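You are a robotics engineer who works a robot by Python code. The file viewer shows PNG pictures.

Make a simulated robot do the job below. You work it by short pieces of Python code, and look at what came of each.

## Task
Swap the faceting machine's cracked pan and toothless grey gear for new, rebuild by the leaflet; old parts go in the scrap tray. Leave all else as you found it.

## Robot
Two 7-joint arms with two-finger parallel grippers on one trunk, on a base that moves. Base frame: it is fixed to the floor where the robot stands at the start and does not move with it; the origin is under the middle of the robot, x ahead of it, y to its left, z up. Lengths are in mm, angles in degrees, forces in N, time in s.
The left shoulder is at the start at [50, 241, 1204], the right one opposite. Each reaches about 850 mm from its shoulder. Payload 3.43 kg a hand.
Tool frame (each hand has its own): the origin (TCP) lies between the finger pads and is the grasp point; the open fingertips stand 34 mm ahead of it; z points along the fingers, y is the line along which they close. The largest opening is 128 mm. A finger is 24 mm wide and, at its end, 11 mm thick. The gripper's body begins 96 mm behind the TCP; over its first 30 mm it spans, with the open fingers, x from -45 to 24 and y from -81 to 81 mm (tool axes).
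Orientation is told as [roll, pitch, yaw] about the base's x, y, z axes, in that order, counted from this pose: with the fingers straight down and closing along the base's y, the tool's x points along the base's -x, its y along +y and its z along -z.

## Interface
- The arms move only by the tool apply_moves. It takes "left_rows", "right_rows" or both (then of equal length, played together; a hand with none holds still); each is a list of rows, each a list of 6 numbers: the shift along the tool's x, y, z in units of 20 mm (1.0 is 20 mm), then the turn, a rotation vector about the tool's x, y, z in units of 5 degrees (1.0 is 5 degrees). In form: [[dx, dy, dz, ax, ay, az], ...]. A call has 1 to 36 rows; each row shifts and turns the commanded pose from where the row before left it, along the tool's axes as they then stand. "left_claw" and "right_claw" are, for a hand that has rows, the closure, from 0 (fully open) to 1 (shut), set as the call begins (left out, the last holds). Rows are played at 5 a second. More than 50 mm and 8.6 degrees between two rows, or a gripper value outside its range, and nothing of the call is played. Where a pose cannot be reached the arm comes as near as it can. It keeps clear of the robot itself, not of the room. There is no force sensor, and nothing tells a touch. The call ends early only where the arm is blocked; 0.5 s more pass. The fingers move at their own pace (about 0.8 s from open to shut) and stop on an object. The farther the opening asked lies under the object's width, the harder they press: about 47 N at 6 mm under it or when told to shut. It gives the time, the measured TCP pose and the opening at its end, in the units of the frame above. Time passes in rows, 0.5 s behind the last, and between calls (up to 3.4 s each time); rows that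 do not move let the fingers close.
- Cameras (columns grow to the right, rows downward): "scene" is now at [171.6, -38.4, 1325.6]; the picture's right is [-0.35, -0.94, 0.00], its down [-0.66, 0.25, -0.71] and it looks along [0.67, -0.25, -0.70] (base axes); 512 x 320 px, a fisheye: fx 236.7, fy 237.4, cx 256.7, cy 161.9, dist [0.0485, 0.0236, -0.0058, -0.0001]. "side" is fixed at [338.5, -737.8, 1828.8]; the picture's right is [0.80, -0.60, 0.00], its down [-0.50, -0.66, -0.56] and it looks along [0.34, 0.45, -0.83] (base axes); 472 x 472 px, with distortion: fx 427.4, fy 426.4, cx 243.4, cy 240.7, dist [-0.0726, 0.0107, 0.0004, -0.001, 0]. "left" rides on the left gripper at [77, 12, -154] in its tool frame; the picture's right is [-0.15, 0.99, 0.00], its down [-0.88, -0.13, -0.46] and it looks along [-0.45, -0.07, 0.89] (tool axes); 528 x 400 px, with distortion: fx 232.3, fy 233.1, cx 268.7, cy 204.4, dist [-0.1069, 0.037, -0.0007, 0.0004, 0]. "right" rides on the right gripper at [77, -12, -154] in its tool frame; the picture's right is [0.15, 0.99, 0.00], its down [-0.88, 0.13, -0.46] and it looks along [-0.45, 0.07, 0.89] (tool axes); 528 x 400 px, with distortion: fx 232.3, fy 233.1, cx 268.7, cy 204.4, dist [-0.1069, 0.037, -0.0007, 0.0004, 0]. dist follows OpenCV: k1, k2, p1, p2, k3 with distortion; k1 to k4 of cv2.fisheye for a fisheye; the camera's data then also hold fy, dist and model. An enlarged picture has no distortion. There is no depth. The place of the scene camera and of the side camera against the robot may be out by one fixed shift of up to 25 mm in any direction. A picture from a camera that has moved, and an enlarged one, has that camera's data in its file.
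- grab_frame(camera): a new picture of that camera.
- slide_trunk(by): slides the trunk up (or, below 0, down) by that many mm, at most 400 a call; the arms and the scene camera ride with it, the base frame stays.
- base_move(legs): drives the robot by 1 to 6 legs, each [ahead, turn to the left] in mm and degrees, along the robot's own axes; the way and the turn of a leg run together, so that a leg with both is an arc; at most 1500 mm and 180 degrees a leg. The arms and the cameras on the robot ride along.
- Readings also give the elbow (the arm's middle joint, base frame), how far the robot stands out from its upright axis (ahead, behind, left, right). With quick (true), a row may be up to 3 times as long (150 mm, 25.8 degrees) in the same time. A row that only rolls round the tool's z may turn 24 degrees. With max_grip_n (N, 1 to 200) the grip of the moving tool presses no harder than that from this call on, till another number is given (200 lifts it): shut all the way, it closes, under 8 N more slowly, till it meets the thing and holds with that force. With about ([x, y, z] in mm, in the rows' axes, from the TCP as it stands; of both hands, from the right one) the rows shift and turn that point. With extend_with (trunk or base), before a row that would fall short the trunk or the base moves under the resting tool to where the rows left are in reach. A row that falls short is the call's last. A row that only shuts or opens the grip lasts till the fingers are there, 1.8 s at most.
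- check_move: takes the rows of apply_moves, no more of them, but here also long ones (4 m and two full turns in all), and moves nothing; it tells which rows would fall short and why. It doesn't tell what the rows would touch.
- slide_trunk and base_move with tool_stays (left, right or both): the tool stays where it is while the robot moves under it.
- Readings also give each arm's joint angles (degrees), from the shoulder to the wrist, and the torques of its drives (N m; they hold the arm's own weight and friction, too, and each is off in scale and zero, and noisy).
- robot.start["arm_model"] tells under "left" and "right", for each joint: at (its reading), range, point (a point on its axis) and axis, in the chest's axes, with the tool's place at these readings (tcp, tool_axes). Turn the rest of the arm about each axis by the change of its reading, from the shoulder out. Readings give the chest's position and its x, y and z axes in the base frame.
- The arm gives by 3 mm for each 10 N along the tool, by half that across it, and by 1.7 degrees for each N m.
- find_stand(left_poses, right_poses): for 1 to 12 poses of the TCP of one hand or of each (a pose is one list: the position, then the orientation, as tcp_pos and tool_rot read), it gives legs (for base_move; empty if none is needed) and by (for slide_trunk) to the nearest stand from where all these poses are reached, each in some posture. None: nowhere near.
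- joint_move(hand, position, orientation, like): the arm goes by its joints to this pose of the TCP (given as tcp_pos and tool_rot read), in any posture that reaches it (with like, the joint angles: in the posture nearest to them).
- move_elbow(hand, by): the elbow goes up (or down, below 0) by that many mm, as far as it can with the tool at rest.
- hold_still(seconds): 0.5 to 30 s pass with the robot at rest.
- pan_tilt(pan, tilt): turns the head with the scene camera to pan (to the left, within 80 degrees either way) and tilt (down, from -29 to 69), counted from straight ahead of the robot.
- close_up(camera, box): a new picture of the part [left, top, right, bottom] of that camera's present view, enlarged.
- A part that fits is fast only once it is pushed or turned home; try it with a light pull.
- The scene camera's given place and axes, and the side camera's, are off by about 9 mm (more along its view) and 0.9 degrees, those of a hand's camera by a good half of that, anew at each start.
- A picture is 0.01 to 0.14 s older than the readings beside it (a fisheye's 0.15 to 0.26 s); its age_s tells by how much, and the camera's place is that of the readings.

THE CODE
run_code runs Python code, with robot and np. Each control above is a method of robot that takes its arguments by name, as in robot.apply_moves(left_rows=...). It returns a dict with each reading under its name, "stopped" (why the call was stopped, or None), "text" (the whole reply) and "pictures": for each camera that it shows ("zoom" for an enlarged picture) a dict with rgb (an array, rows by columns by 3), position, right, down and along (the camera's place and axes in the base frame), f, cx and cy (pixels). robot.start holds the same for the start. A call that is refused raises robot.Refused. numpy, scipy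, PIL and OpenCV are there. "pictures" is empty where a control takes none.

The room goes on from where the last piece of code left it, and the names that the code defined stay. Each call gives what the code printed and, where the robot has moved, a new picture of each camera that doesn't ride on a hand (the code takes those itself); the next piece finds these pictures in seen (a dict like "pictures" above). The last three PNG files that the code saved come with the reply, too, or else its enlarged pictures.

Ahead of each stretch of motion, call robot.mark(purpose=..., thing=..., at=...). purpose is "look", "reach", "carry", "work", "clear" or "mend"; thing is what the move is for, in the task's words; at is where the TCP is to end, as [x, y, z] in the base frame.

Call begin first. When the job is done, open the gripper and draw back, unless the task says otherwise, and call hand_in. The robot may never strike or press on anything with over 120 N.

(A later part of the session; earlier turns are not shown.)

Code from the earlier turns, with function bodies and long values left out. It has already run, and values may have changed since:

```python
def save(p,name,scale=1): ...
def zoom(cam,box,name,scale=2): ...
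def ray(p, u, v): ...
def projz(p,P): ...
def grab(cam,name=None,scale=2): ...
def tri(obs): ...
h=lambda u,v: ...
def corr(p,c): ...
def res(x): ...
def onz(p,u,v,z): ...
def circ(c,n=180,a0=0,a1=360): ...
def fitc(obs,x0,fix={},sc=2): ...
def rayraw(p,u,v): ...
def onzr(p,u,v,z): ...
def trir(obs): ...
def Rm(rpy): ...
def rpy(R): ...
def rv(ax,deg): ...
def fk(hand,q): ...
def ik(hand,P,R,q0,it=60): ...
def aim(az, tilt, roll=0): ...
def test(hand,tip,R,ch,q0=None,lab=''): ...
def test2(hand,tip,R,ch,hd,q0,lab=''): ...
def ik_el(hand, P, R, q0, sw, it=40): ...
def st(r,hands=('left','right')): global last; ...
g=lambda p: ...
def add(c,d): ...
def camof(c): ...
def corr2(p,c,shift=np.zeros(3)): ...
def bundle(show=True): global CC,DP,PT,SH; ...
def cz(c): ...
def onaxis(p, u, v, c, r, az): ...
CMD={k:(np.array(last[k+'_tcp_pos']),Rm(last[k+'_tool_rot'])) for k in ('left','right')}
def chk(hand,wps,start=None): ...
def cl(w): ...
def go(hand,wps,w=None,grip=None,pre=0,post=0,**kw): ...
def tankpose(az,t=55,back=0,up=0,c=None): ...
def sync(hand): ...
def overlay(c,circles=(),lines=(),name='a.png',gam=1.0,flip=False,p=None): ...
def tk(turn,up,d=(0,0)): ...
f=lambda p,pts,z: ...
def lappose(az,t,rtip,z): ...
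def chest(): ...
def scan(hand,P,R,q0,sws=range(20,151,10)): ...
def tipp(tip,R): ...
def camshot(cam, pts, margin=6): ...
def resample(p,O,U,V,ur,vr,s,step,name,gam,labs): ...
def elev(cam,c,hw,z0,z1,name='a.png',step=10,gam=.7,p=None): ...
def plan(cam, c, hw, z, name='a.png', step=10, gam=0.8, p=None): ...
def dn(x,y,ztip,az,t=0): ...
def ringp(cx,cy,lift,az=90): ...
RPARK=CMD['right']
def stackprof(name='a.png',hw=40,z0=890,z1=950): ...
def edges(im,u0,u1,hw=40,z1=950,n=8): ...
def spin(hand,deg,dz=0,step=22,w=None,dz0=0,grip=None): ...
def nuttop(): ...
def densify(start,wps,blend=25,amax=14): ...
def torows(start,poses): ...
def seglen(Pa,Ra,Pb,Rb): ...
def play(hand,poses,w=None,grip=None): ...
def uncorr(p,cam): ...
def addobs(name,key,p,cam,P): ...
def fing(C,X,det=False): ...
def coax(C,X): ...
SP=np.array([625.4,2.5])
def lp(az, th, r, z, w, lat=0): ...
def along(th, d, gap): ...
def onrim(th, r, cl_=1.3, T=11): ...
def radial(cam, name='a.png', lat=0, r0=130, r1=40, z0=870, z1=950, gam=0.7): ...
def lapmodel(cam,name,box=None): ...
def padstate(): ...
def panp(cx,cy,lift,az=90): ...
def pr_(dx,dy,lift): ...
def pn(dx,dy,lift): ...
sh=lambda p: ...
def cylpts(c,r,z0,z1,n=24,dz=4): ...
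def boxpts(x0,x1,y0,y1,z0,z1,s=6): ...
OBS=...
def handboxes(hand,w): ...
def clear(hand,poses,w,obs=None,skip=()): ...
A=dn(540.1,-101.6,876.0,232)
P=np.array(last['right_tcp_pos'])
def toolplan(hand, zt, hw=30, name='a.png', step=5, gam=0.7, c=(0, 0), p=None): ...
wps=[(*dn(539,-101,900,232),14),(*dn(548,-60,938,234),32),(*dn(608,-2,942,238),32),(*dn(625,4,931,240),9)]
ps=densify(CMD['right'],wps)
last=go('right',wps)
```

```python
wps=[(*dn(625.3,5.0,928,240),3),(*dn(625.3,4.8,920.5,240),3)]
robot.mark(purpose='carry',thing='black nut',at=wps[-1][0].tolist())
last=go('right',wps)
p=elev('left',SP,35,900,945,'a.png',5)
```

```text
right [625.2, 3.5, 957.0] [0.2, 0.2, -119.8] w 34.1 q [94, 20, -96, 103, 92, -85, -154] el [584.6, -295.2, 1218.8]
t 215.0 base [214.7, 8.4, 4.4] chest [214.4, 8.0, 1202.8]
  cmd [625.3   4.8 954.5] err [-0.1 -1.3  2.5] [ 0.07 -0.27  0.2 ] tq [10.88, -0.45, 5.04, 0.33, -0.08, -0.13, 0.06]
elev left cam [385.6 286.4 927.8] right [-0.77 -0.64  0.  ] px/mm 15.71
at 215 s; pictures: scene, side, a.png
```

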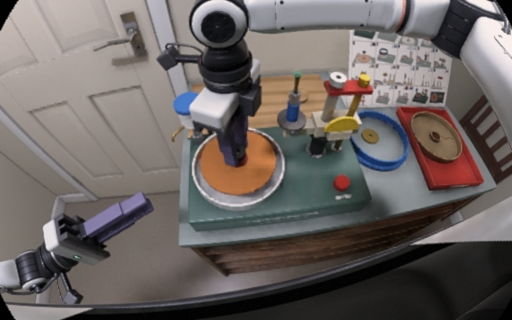

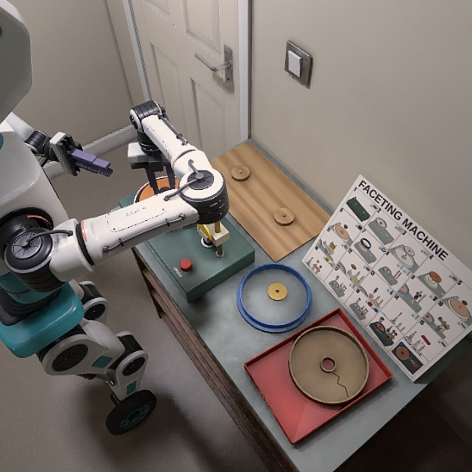

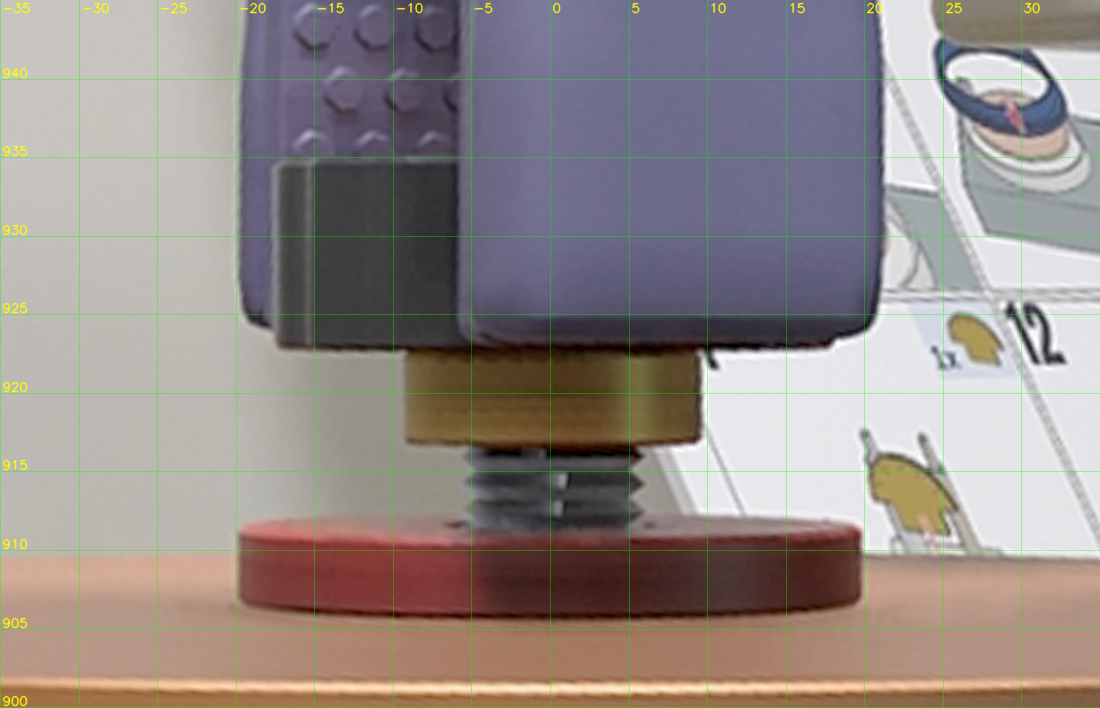

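```python
robot.mark(purpose='work',thing='black nut',at=(CMD['right'][0]+[0,0,-1.55]).tolist())
last=spin('right',-320,-1.55)
p=elev('left',SP,35,900,945,'a.png',5)
```

```text
right [624.5, 4.3, 954.6] [0.1, 0.1, -79.8] w 34.1 q [98, 20, -102, 102, 96, -80, 166] el [585.3, -289.8, 1243.7]
t 218.6 base [214.7, 8.4, 4.4] chest [214.4, 8.2, 1203.0]
  cmd z 953.0 err [-0.8 -0.5  1.6] tq [11.41, -0.13, 4.21, 0.24, 0.02, -0.59, 0.12]
elev left cam [385.7 286.6 927.9] right [-0.77 -0.64  0.  ] px/mm 15.71
at 219 s; pictures: scene, side, a.png
```

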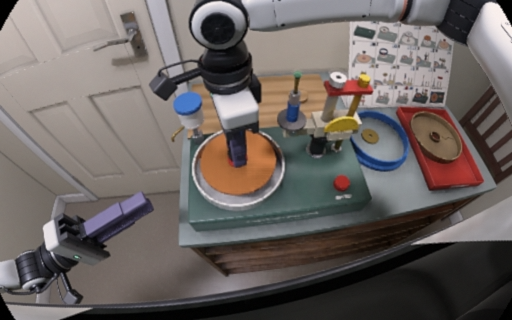

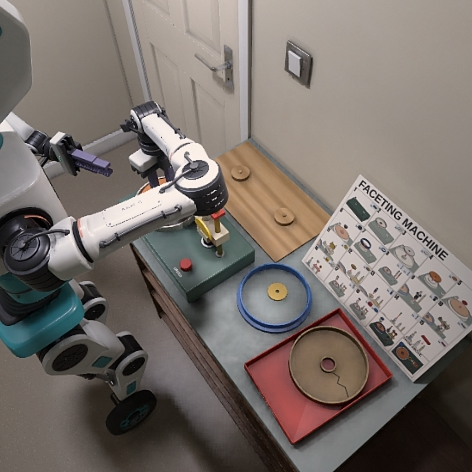

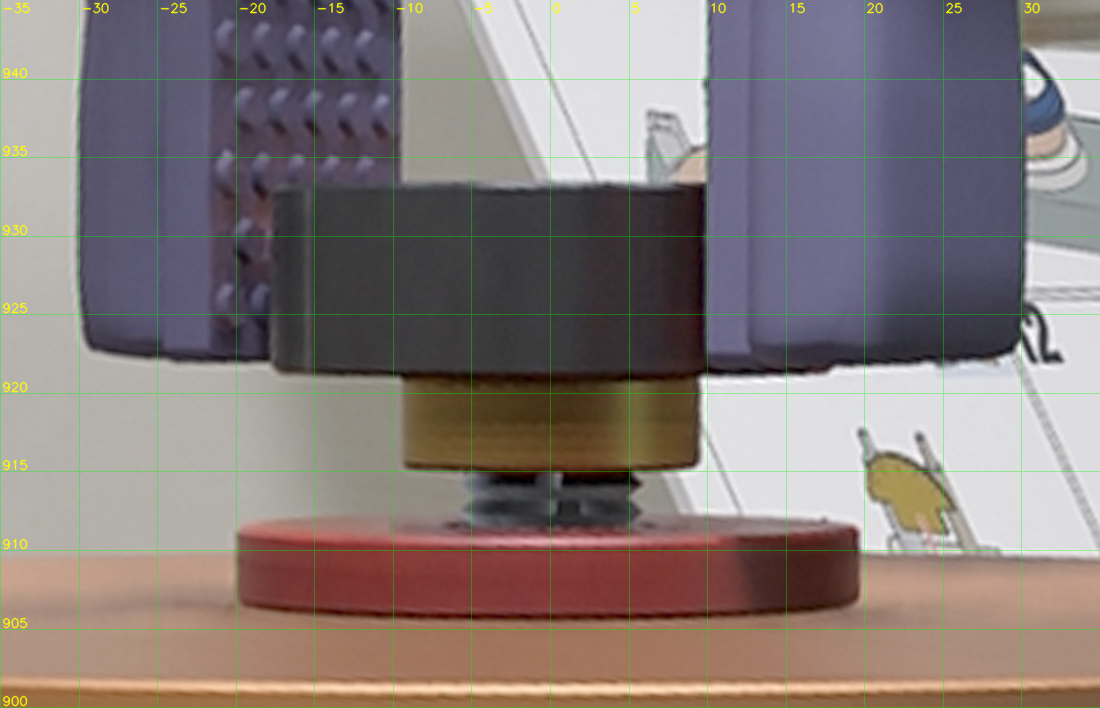

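```python
for k in range(2):
    robot.mark(purpose='work',thing='black nut',at=(CMD['right'][0]+[0,0,-1.55]).tolist())
    last=spin('right',320,0,w=48)
    last=spin('right',-320,-1.55,w=26)
    p=elev('left',SP,35,900,945,'ab'[k]+'.png',5)
```

```text
right [624.5, 2.5, 954.1] [0.1, 0.1, -119.6] w 48.4 q [94, 20, -97, 103, 92, -84, -154] el [584.8, -294.5, 1223.1]
t 222.8 base [214.7, 8.4, 4.4] chest [213.4, 8.5, 1203.7]
  cmd z 953.0 err [-0.8 -2.3  1.1] tq [12.26, 0.15, 6.1, 0.16, -0.11, -0.04, 0.0]
right [624.2, 2.7, 952.3] [0.1, 0.0, -79.5] w 34.6 q [98, 20, -101, 102, 95, -80, 166] el [584.9, -286.7, 1239.1]
t 227.0 base [214.7, 8.4, 4.4] chest [214.8, 9.3, 1202.7]
  cmd z 951.4 err [-1.1 -2.1  0.9] tq [12.36, -0.03, 6.12, -0.45, -0.17, 0.01, 0.1]
elev left cam [385.7 286.3 927.8] right [-0.77 -0.64  0.  ] px/mm 15.71
right [624.1, 2.5, 952.0] [0.3, 0.0, -119.1] w 48.3 q [93, 20, -97, 103, 91, -84, -154] el [584.5, -294.0, 1219.9]
t 231.3 base [214.7, 8.4, 4.4] chest [212.9, 8.5, 1206.4]
  cmd z 951.4 err [-1.2 -2.3  0.6] tq [12.2, -0.32, 5.92, 0.4, -0.01, 0.03, 0.09]
right [625.0, 2.1, 950.9] [-0.1, 0.0, -79.8] w 34.6 q [96, 20, -101, 102, 94, -80, 166] el [584.4, -290.7, 1239.0]
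t 236.1 base [214.7, 8.4, 4.4] chest [214.7, 8.2, 1209.1]
  cmd z 949.9 err [-0.3 -2.7  1. ] tq [14.8, -0.92, 8.27, -0.29, -0.21, 0.36, 0.06]
elev left cam [385.9 286.2 927.7] right [-0.77 -0.64  0.  ] px/mm 15.71
at 236 s; pictures: scene, side, a.png, b.png
```

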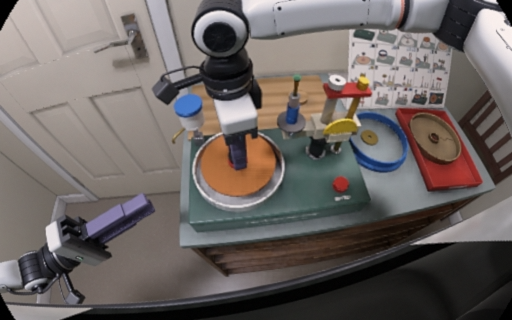

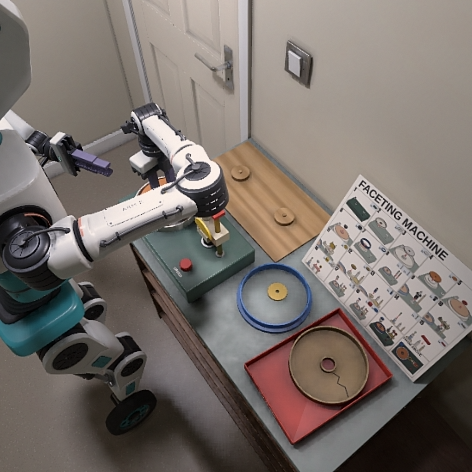

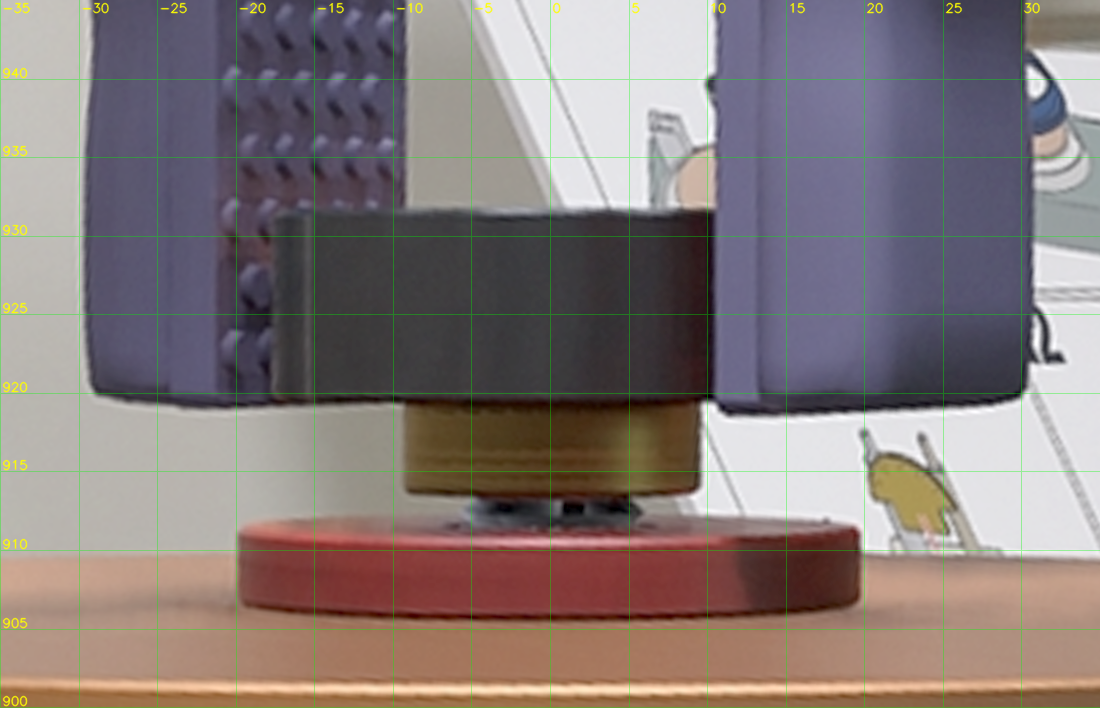

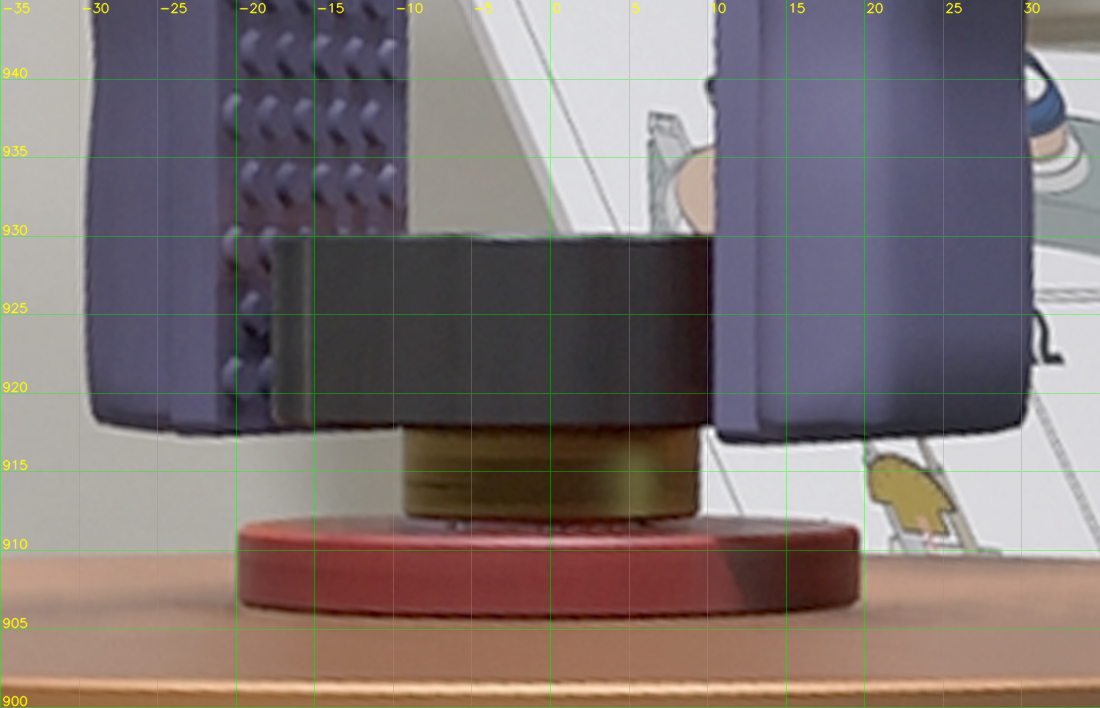

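```python
robot.mark(purpose='work',thing='black nut',at=(CMD['right'][0]+[0,0,-0.6]).tolist())
last=spin('right',300,0,w=48)
last=spin('right',-115,-0.55,w=20)
p=elev('left',SP,35,900,945,'a.png',5)
```

```text
right [624.6, 2.3, 951.0] [0.0, 0.2, -139.5] w 48.4 q [93, 20, -97, 103, 91, -84, -134] el [588.1, -293.4, 1217.9]
t 240.6 base [214.7, 8.4, 4.4] chest [214.5, 8.8, 1203.1]
  cmd z 949.9 err [-0.7 -2.5  1.1] tq [12.44, -0.48, 5.86, 0.47, -0.13, 0.08, 0.05]
right [624.9, 2.5, 950.4] [0.1, 0.1, 105.4] w 34.5 q [94, 20, -98, 102, 92, -83, -19] el [586.4, -290.4, 1222.1]
t 243.1 base [214.7, 8.4, 4.4] chest [214.4, 9.3, 1207.4]
  cmd z 949.3 err [-0.4 -2.3  1.1] tq [12.18, 0.18, 6.01, 0.4, -0.04, -0.02, 0.03]
elev left cam [385.9 286.3 927.8] right [-0.77 -0.64  0.  ] px/mm 15.71
at 243 s; pictures: scene, side, a.png
```

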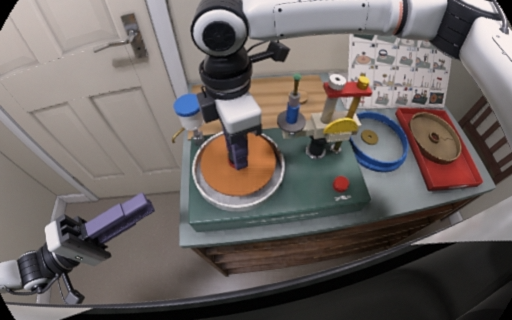

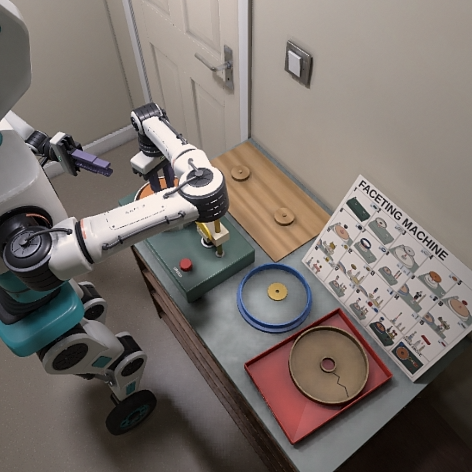

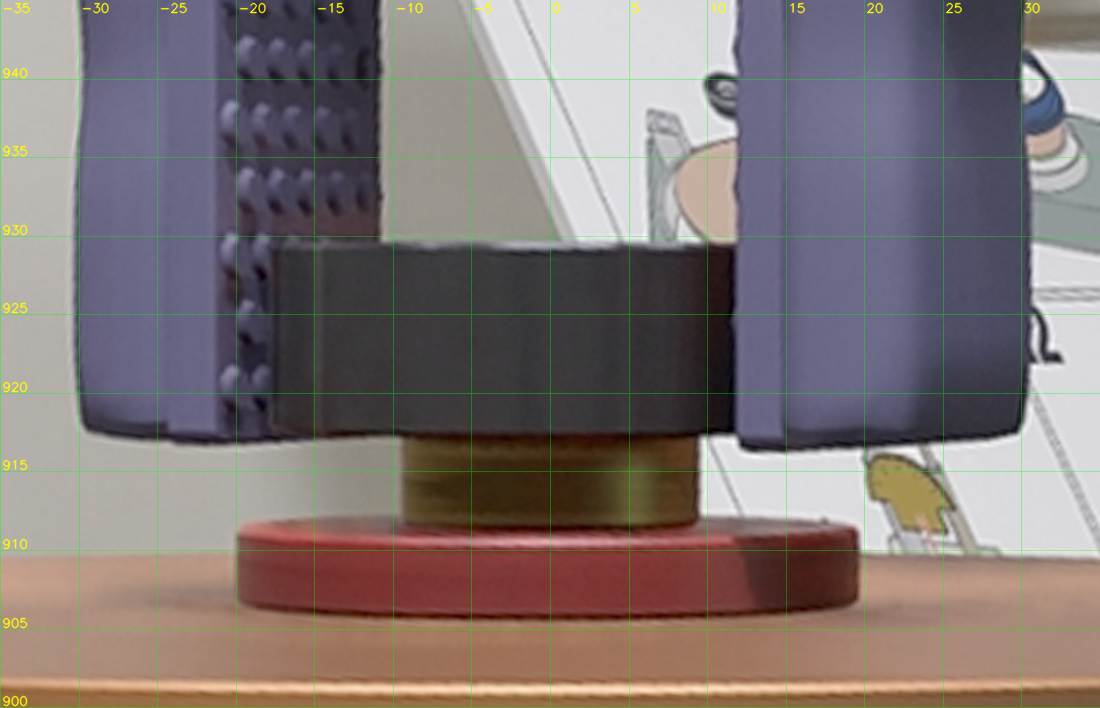

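```python
robot.mark(purpose='work',thing='black nut',at=CMD['right'][0].tolist())
for k in range(3):
    last=spin('right',-20,-0.05,step=12)
    if abs(last['right_joint torques'][6])>0.45: break
p=elev('left',SP,35,900,945,'a.png',5)
p=toolplan('right',22,30,'b.png')
```

```text
right [624.1, 3.6, 950.0] [0.1, 0.1, 85.8] w 34.5 q [93, 20, -98, 102, 92, -83, 1] el [587.3, -294.9, 1222.7]
t 244.1 base [214.7, 8.4, 4.4] chest [214.6, 9.3, 1207.4]
  cmd z 949.3 err [-1.2 -1.2  0.7] tq [13.35, -0.37, 6.82, 0.69, 0.13, -0.12, 0.3]
right [624.1, 3.7, 950.0] [-0.1, 0.0, 66.3] w 34.6 q [94, 20, -98, 102, 92, -82, 20] el [584.1, -292.2, 1228.0]
t 245.6 base [214.7, 8.4, 4.4] chest [214.8, 9.2, 1207.2]
  cmd z 949.2 err [-1.2 -1.1  0.8] tq [13.89, 0.24, 6.34, -0.16, 0.14, -0.09, 0.55]
elev left cam [385.8 286.3 927.6] right [-0.77 -0.64  0.  ] px/mm 15.71
at 246 s; pictures: scene, side, a.png, b.png
```

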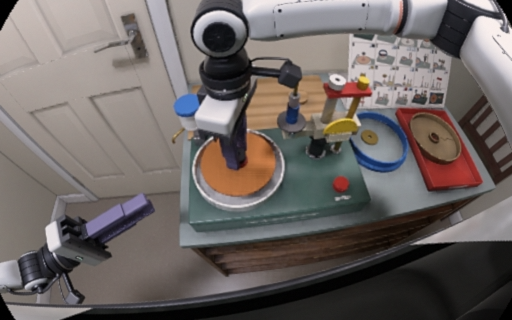

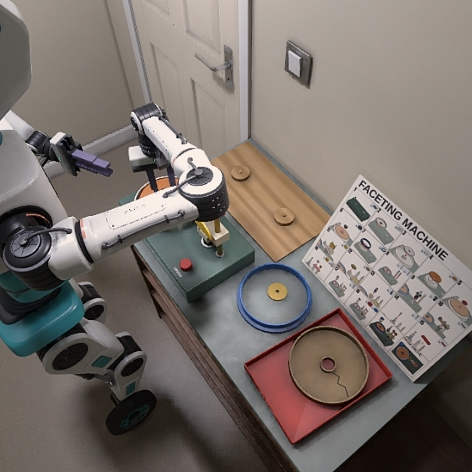

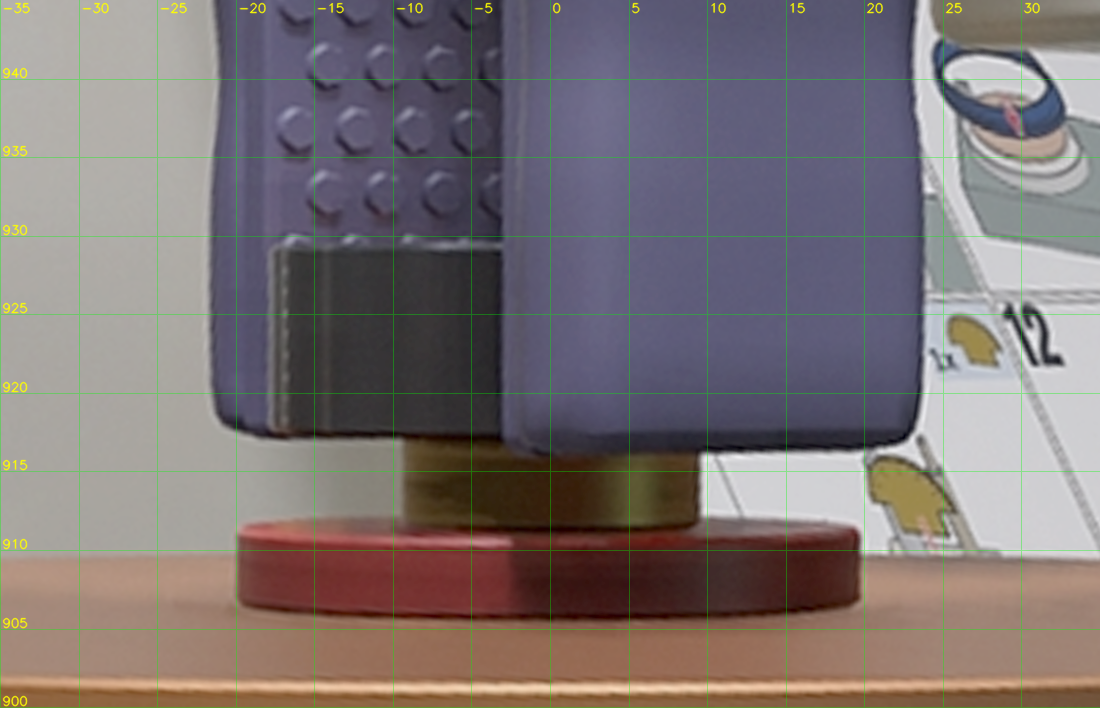

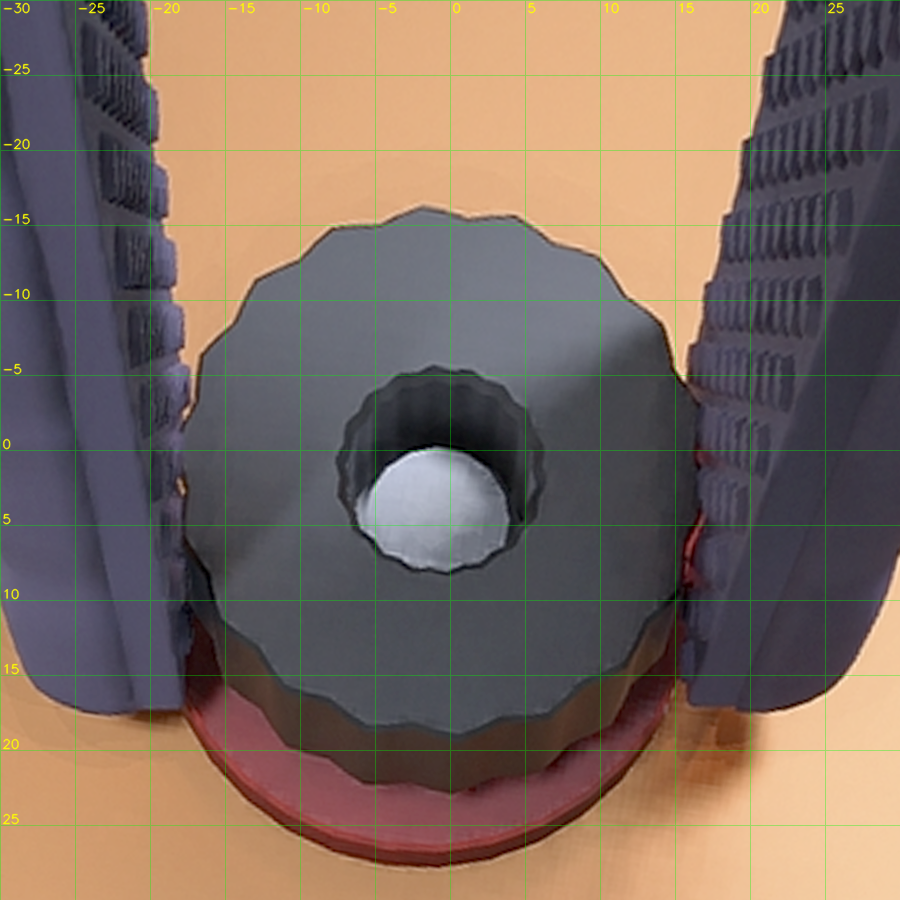

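```python
last=spin('right',-15,0,step=10)
p=toolplan('right',22,30,'b.png')
P,R=CMD['right']
last=go('right',[(P+[0,0,4.5],R,3)])
p=elev('left',SP,35,900,945,'a.png',5)
```

```text
right [624.1, 3.5, 950.4] [-0.2, 0.2, 51.2] w 34.7 q [94, 20, -98, 102, 92, -83, 35] el [586.0, -291.9, 1225.6]
t 246.5 base [214.7, 8.4, 4.4] chest [214.8, 9.2, 1207.2]
  cmd z 949.2 err [-1.2 -1.3  1.2] tq [13.08, 0.41, 6.76, -0.32, 0.03, -0.01, 0.51]
right [624.1, 3.5, 950.4] [0.1, 0.1, 50.9] w 34.3 q [94, 20, -98, 102, 92, -83, 36] el [586.0, -291.9, 1225.6]
t 247.1 base [214.7, 8.4, 4.4] chest [215.0, 9.0, 1208.1]
  cmd [625.3   4.8 953.7] err [-1.2 -1.3 -3.3] [-0.01  0.14  0.9 ] tq [17.18, 1.35, 9.7, -0.01, 0.0, -0.42, 0.45]
elev left cam [386.2 286.4 927.5] right [-0.77 -0.64  0.  ] px/mm 15.71
at 247 s; pictures: scene, side, b.png, a.png
```

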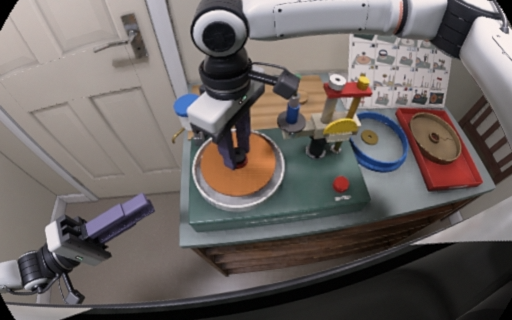

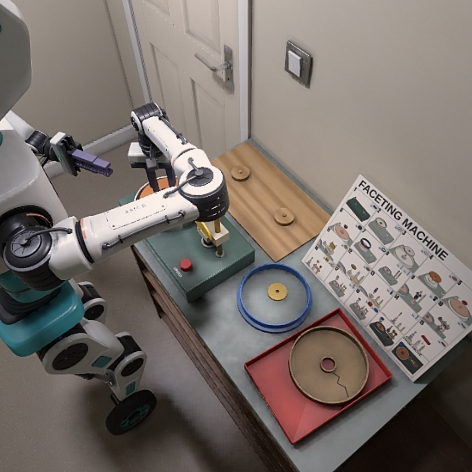

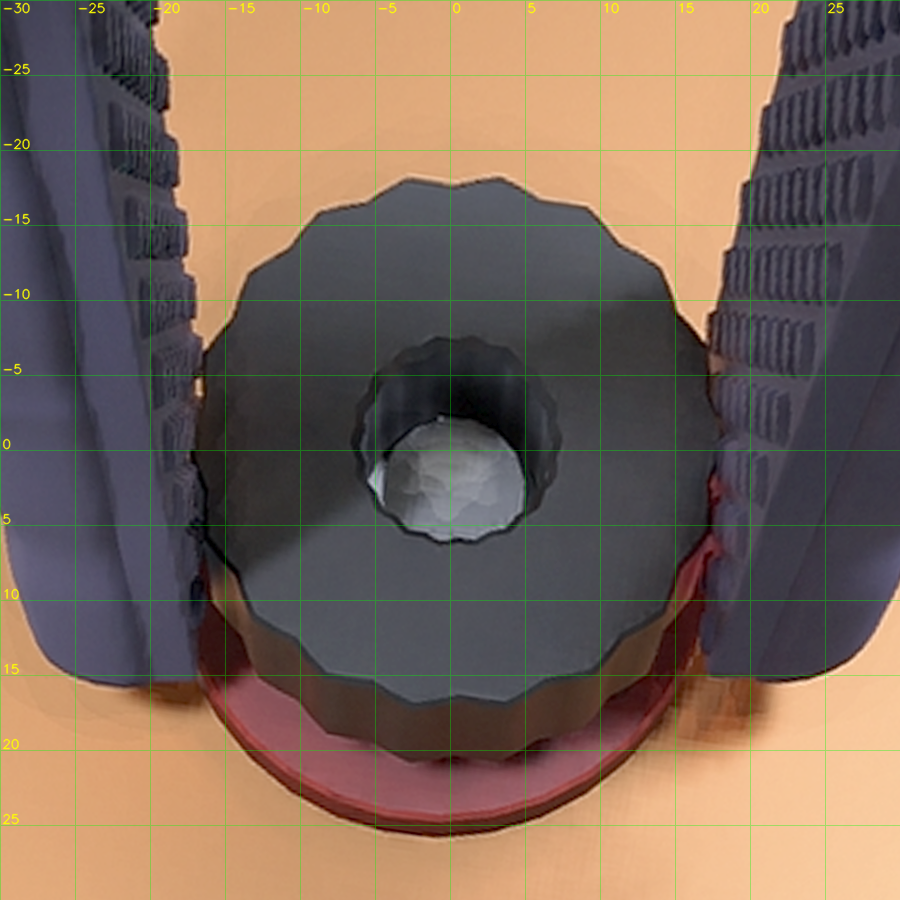

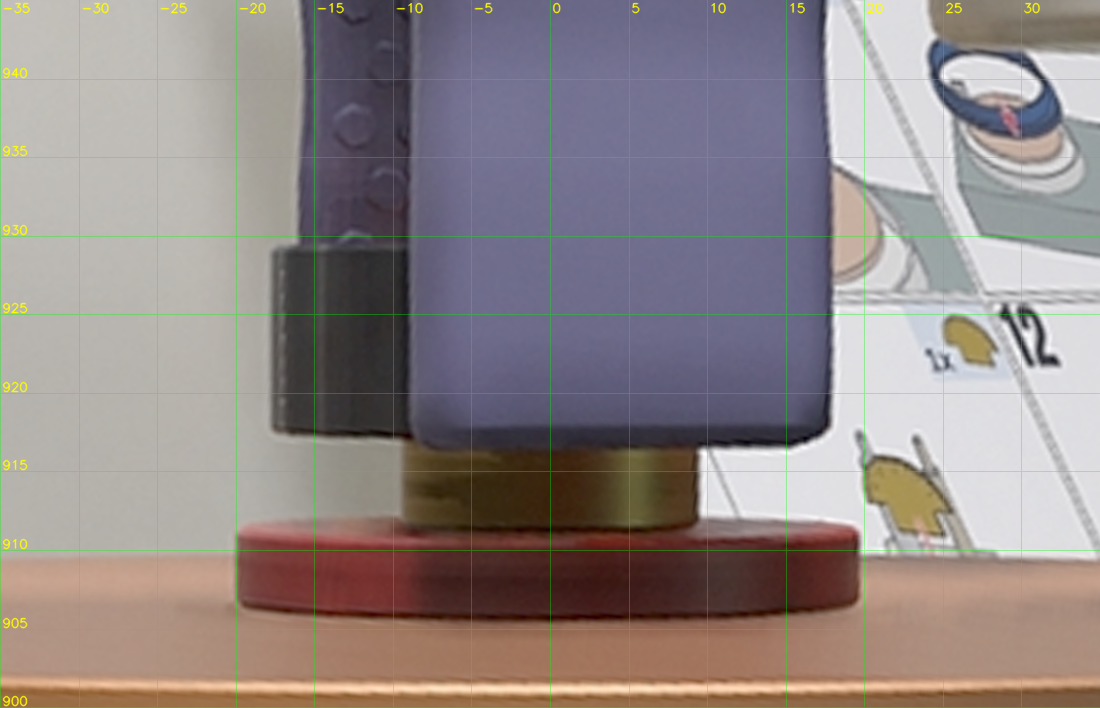

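```python
p=plan('scene',(705,-385),125,836,'a.png',20)
p=plan('side',(705,-385),125,836,'b.png',20)
print(RPARK[0],rpy(RPARK[1]))
wps=[(*dn(624,4.8,936,52),14),(*dn(560,-12,952,60),40),(*dn(533,-110,955,80),45),(*dn(540,-260,935,90),45),(*dn(612,-383,875,90),45),(*dn(616.6,-385,843,90),12)]
ps=densify(CMD['right'],wps);clear('right',ps,46)
chk('right',ps)
```

```text
plan scene cam [ 362.5   -6.4 1302.7] px/mm 3.6
plan side cam [ 337.  -755.7 1823.5] px/mm 3.6
[ 616.6 -385.   859. ] [ 0.  0. 90.]
clear {'quill': (19.4, 'back', 0), 'mast': (5.3, 'body', 9)} n 17
every row is in reach
at 247 s; pictures: scene, side, a.png, b.png
```

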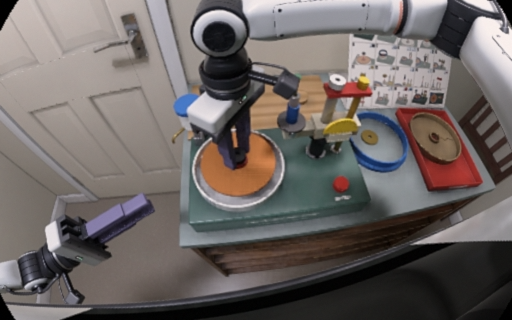

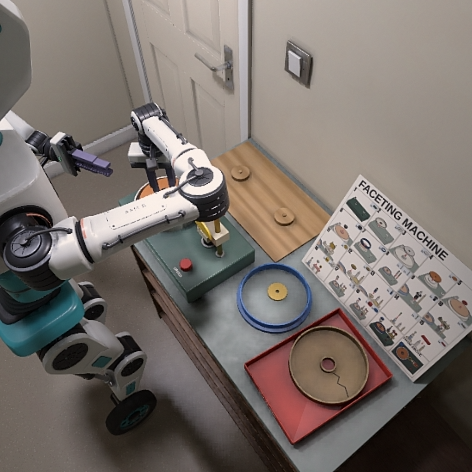

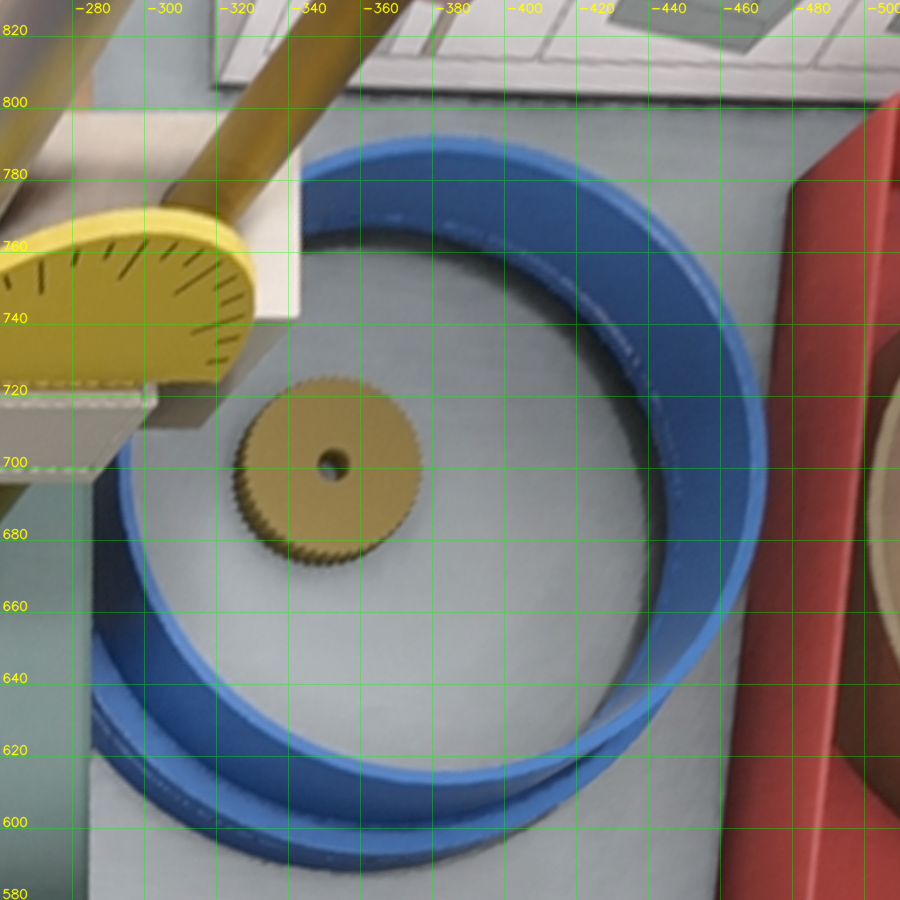

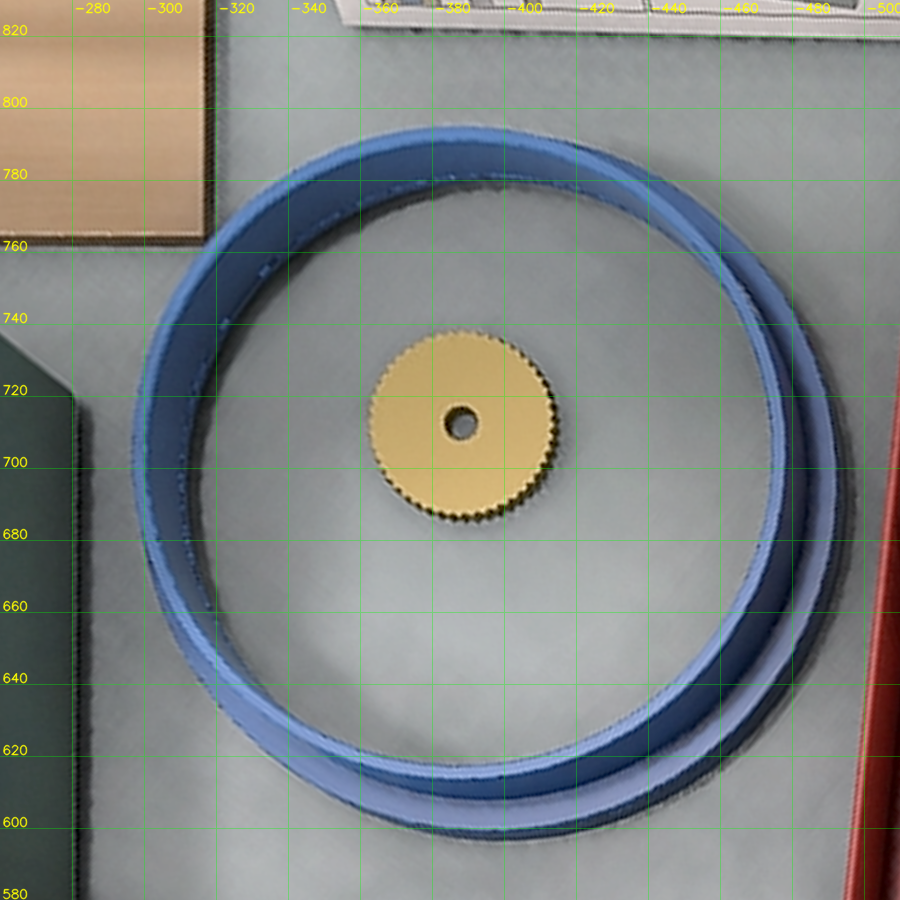

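```python
from PIL import Image
a=robot.start['pictures']['side']['rgb'];b=robot.grab_frame(camera='side')['pictures']['side']['rgb']
im=np.hstack([a[230:420,200:400],b[230:420,200:400]]);Image.fromarray(im.astype(np.uint8)).resize((1200,570),Image.LANCZOS).save('a.png')
```

```text
at 247 s; pictures: a.png
```

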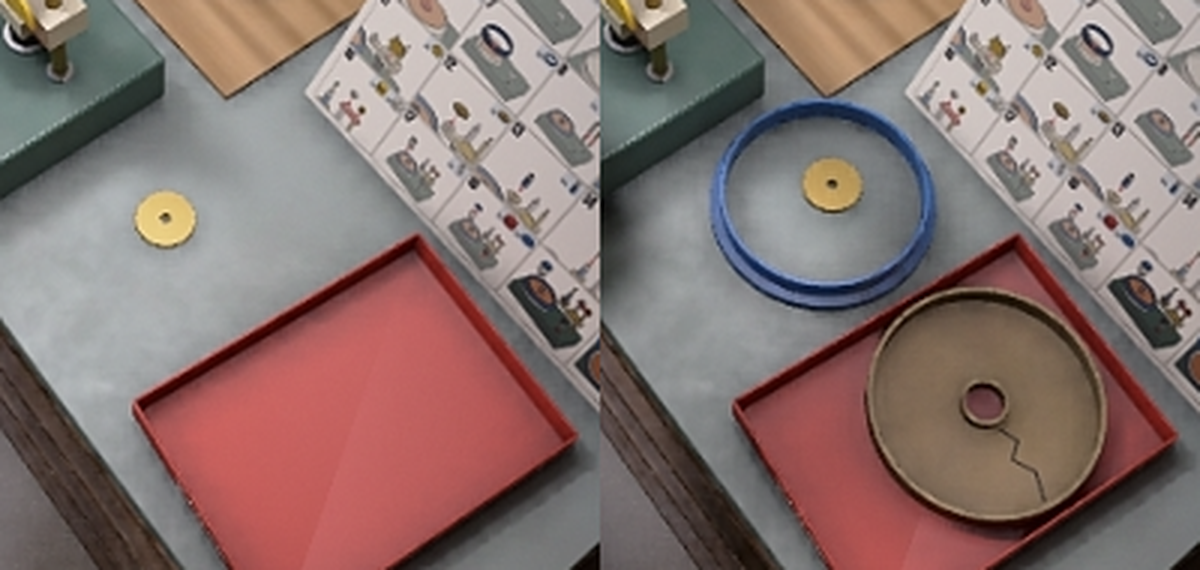

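```python
wps=[(*dn(624,4.8,936,52),14),(*dn(560,-12,958,60),40),(*dn(530,-110,965,80),45),(*dn(535,-262,950,90),45),(*dn(610,-383,880,90),45),(*dn(615.5,-384,843,90),12)]
ps=densify(CMD['right'],wps);clear('right',ps,46)
P,R=CMD['right']
robot.mark(purpose='clear',thing='black nut',at=(P+[0,0,-3]).tolist())
last=go('right',[(P+[0,0,-3],R,4)],w=46,post=1)
robot.mark(purpose='reach',thing='blue splash ring',at=wps[-1][0].tolist())
ps=densify(CMD['right'],wps)
last=play('right',ps,w=42) if False else None
last=go('right',wps,w=44)
p=toolplan('right',last['right_tcp_pos'][2]-836,45,'b.png')
p=elev('left',SP,110,865,950,'a.png',10)
```

```text
clear {'quill': (19.4, 'back', 0), 'mast': (6.8, 'body', 10)} n 18
right [625.6, 2.3, 950.7] [-0.2, -0.1, 50.2] w 45.6 q [94, 20, -98, 103, 92, -83, 36] el [586.3, -293.8, 1224.4]
t 248.8 base [214.7, 8.4, 4.4] chest [213.5, 8.1, 1209.2]
  cmd [625.3   4.8 950.7] err [ 0.3 -2.5 -0. ] [-0.05 -0.22  0.2 ] tq [12.48, -0.6, 5.73, 0.04, -0.09, 0.08, 0.07]
right [618.6, -384.6, 876.6] [-0.2, 0.1, 90.3] w 43.6 q [85, 82, -102, 110, 83, -74, -57] el [363.5, -526.6, 1200.2]
t 252.8 base [214.7, 8.4, 4.4] chest [213.5, 8.1, 1209.3]
  cmd [ 615.5 -384.   877. ] err [ 3.1 -0.6 -0.4] [-0.1 -0.2  0.3] tq [6.64, 1.04, 5.36, 1.1, -0.16, 0.05, 0.03]
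elev left cam [385.7 286.3 927.6] right [-0.77 -0.64  0.  ] px/mm 5.0
at 253 s; pictures: scene, side, b.png, a.png
```

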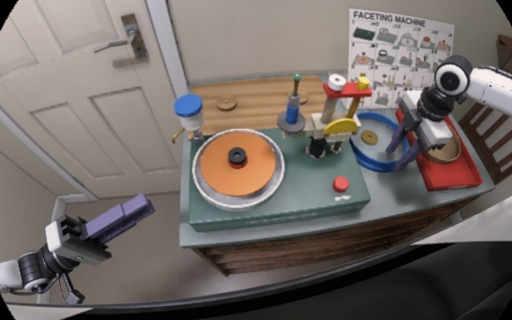

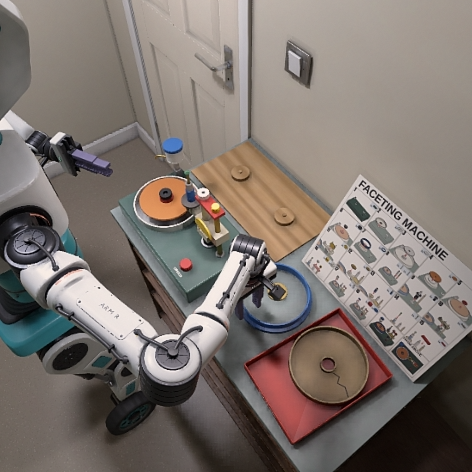

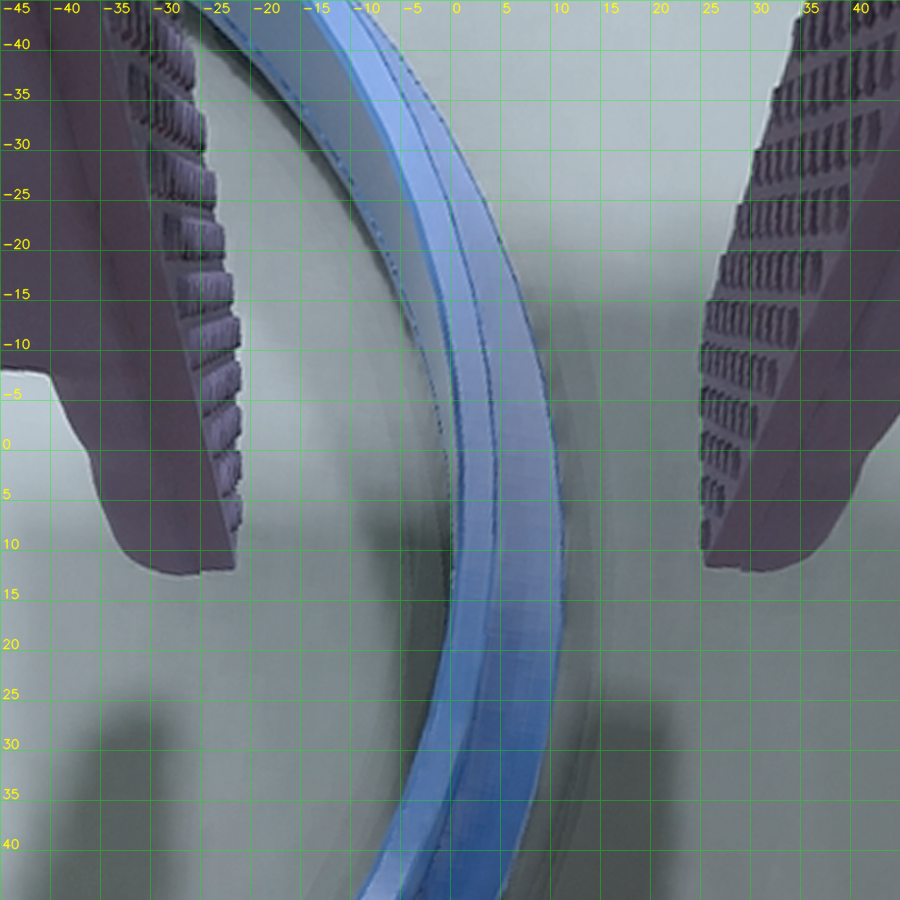

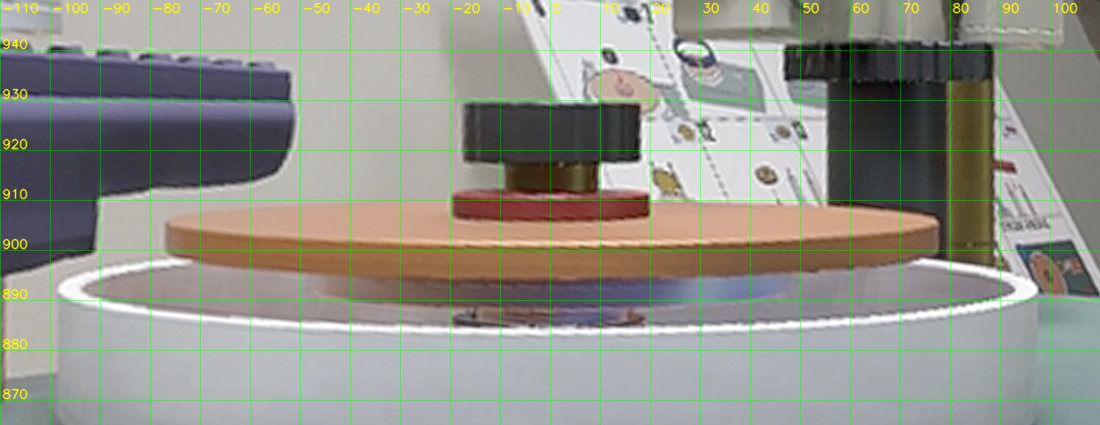

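```python
A=dn(614.8,-384.4,825.6,90)
robot.mark(purpose='reach',thing='blue splash ring',at=A[0].tolist())
last=go('right',[(*A,8)],w=20)
last=go('right',[],w=0,post=2)
wps=[(*ringp(703,-384.4,-45),20),(*ringp(690,-385,238),48,70),(*ringp(572,10,238),48,70),(*ringp(578,16,68),40,15),(*ringp(597,11,52),20),(*ringp(612,6,33),16),(*ringp(624.5,4,18),10)]
def ringpts(P,R):
    c=P+R@np.array([0,-88.4,34+24.5]);return c
ps=densify(CMD['right'],wps)
for on,pts in OBS.items():
    m=1e9
    for P,R in ps:
        c=ringpts(P,R);rr=np.linalg.norm(pts[:,:2]-c[:2],axis=1);z=pts[:,2]-c[2]
        d=np.minimum(np.hypot(np.maximum(0,np.maximum(86-rr,rr-91)),np.maximum(0,np.maximum(-z,z-36))),np.hypot(np.maximum(0,np.maximum(86-rr,rr-100)),np.maximum(0,np.maximum(-z,z-13))))
        m=min(m,d.min())
    print(on,round(m,1))
clear('right',ps,4);print(len(ps))
```

```text
right [616.8, -385.3, 859.5] [-0.2, 0.1, 90.3] w 19.5 q [83, 81, -103, 109, 82, -71, -56] el [367.5, -528.2, 1195.6]
t 253.9 base [214.7, 8.4, 4.4] chest [213.4, 8.1, 1209.3]
  cmd [ 614.8 -384.4  859.6] err [ 2.  -0.9 -0.1] [-0.1 -0.2  0.3] tq [7.2, 1.33, 5.49, 1.51, -0.14, -0.02, 0.02]
right [616.8, -385.3, 859.6] [-0.2, 0.1, 90.3] w 3.8 q [83, 81, -103, 109, 82, -71, -56] el [367.5, -528.2, 1195.6]
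t 254.8 base [214.7, 8.4, 4.4] chest [213.5, 8.1, 1209.3]
  cmd [ 614.8 -384.4  859.6] err [ 2.  -0.9  0. ] [-0.1 -0.2  0.3] tq [7.21, 0.72, 5.34, 0.98, -0.1, 0.0, 0.09]
quill 23.0
gear 11.1
head 5.4
mast 42.3
tank 0.0
speed 101.2
clear {} n 28
28
at 255 s; pictures: scene, side
```

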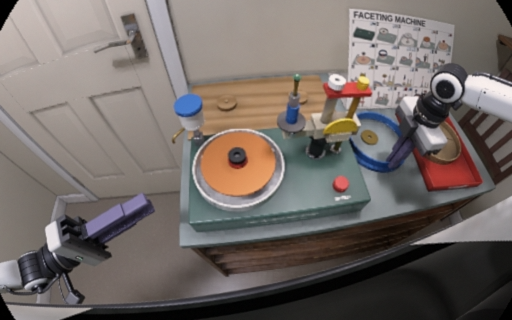

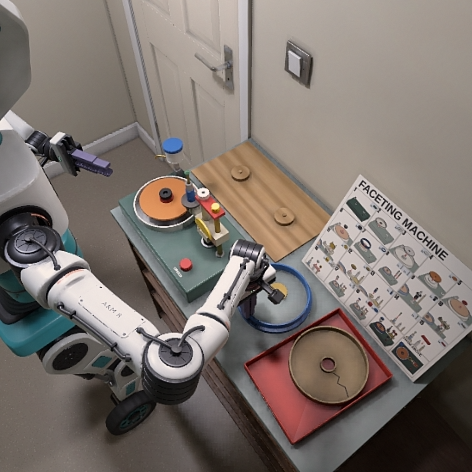

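```python
wps=[(*ringp(703,-384.4,-45),20),(*ringp(690,-385,238),48,70),(*ringp(572,12,238),48,70),(*ringp(578,18,68),40,15),(*ringp(597,13,52),20),(*ringp(612,8,33),16),(*ringp(623.5,5,19),10)]
robot.mark(purpose='carry',thing='blue splash ring',at=wps[-1][0].tolist())
last=go('right',wps)
p=elev('left',SP,115,865,960,'a.png',10)
p=plan('scene',SP,120,939,'b.png',10)
```

```text
right [532.9, 3.2, 961.9] [0.0, 0.1, 90.2] w 3.8 q [119, 12, -118, 120, 108, -59, 9] el [554.0, -255.1, 1346.8]
t 261.0 base [214.7, 8.4, 4.4] chest [214.1, 8.6, 1206.2]
  cmd [535.1   5.  961.5] err [-2.2 -1.8  0.4] [-0.1 -0.   0.2] tq [10.68, 0.61, 4.53, -0.81, -0.18, 0.01, 0.11]
elev left cam [385.7 286.4 927.8] right [-0.77 -0.64  0.  ] px/mm 4.78
plan scene cam [ 361.7   -6.5 1300.8] px/mm 3.75
at 261 s; pictures: scene, side, a.png, b.png
```

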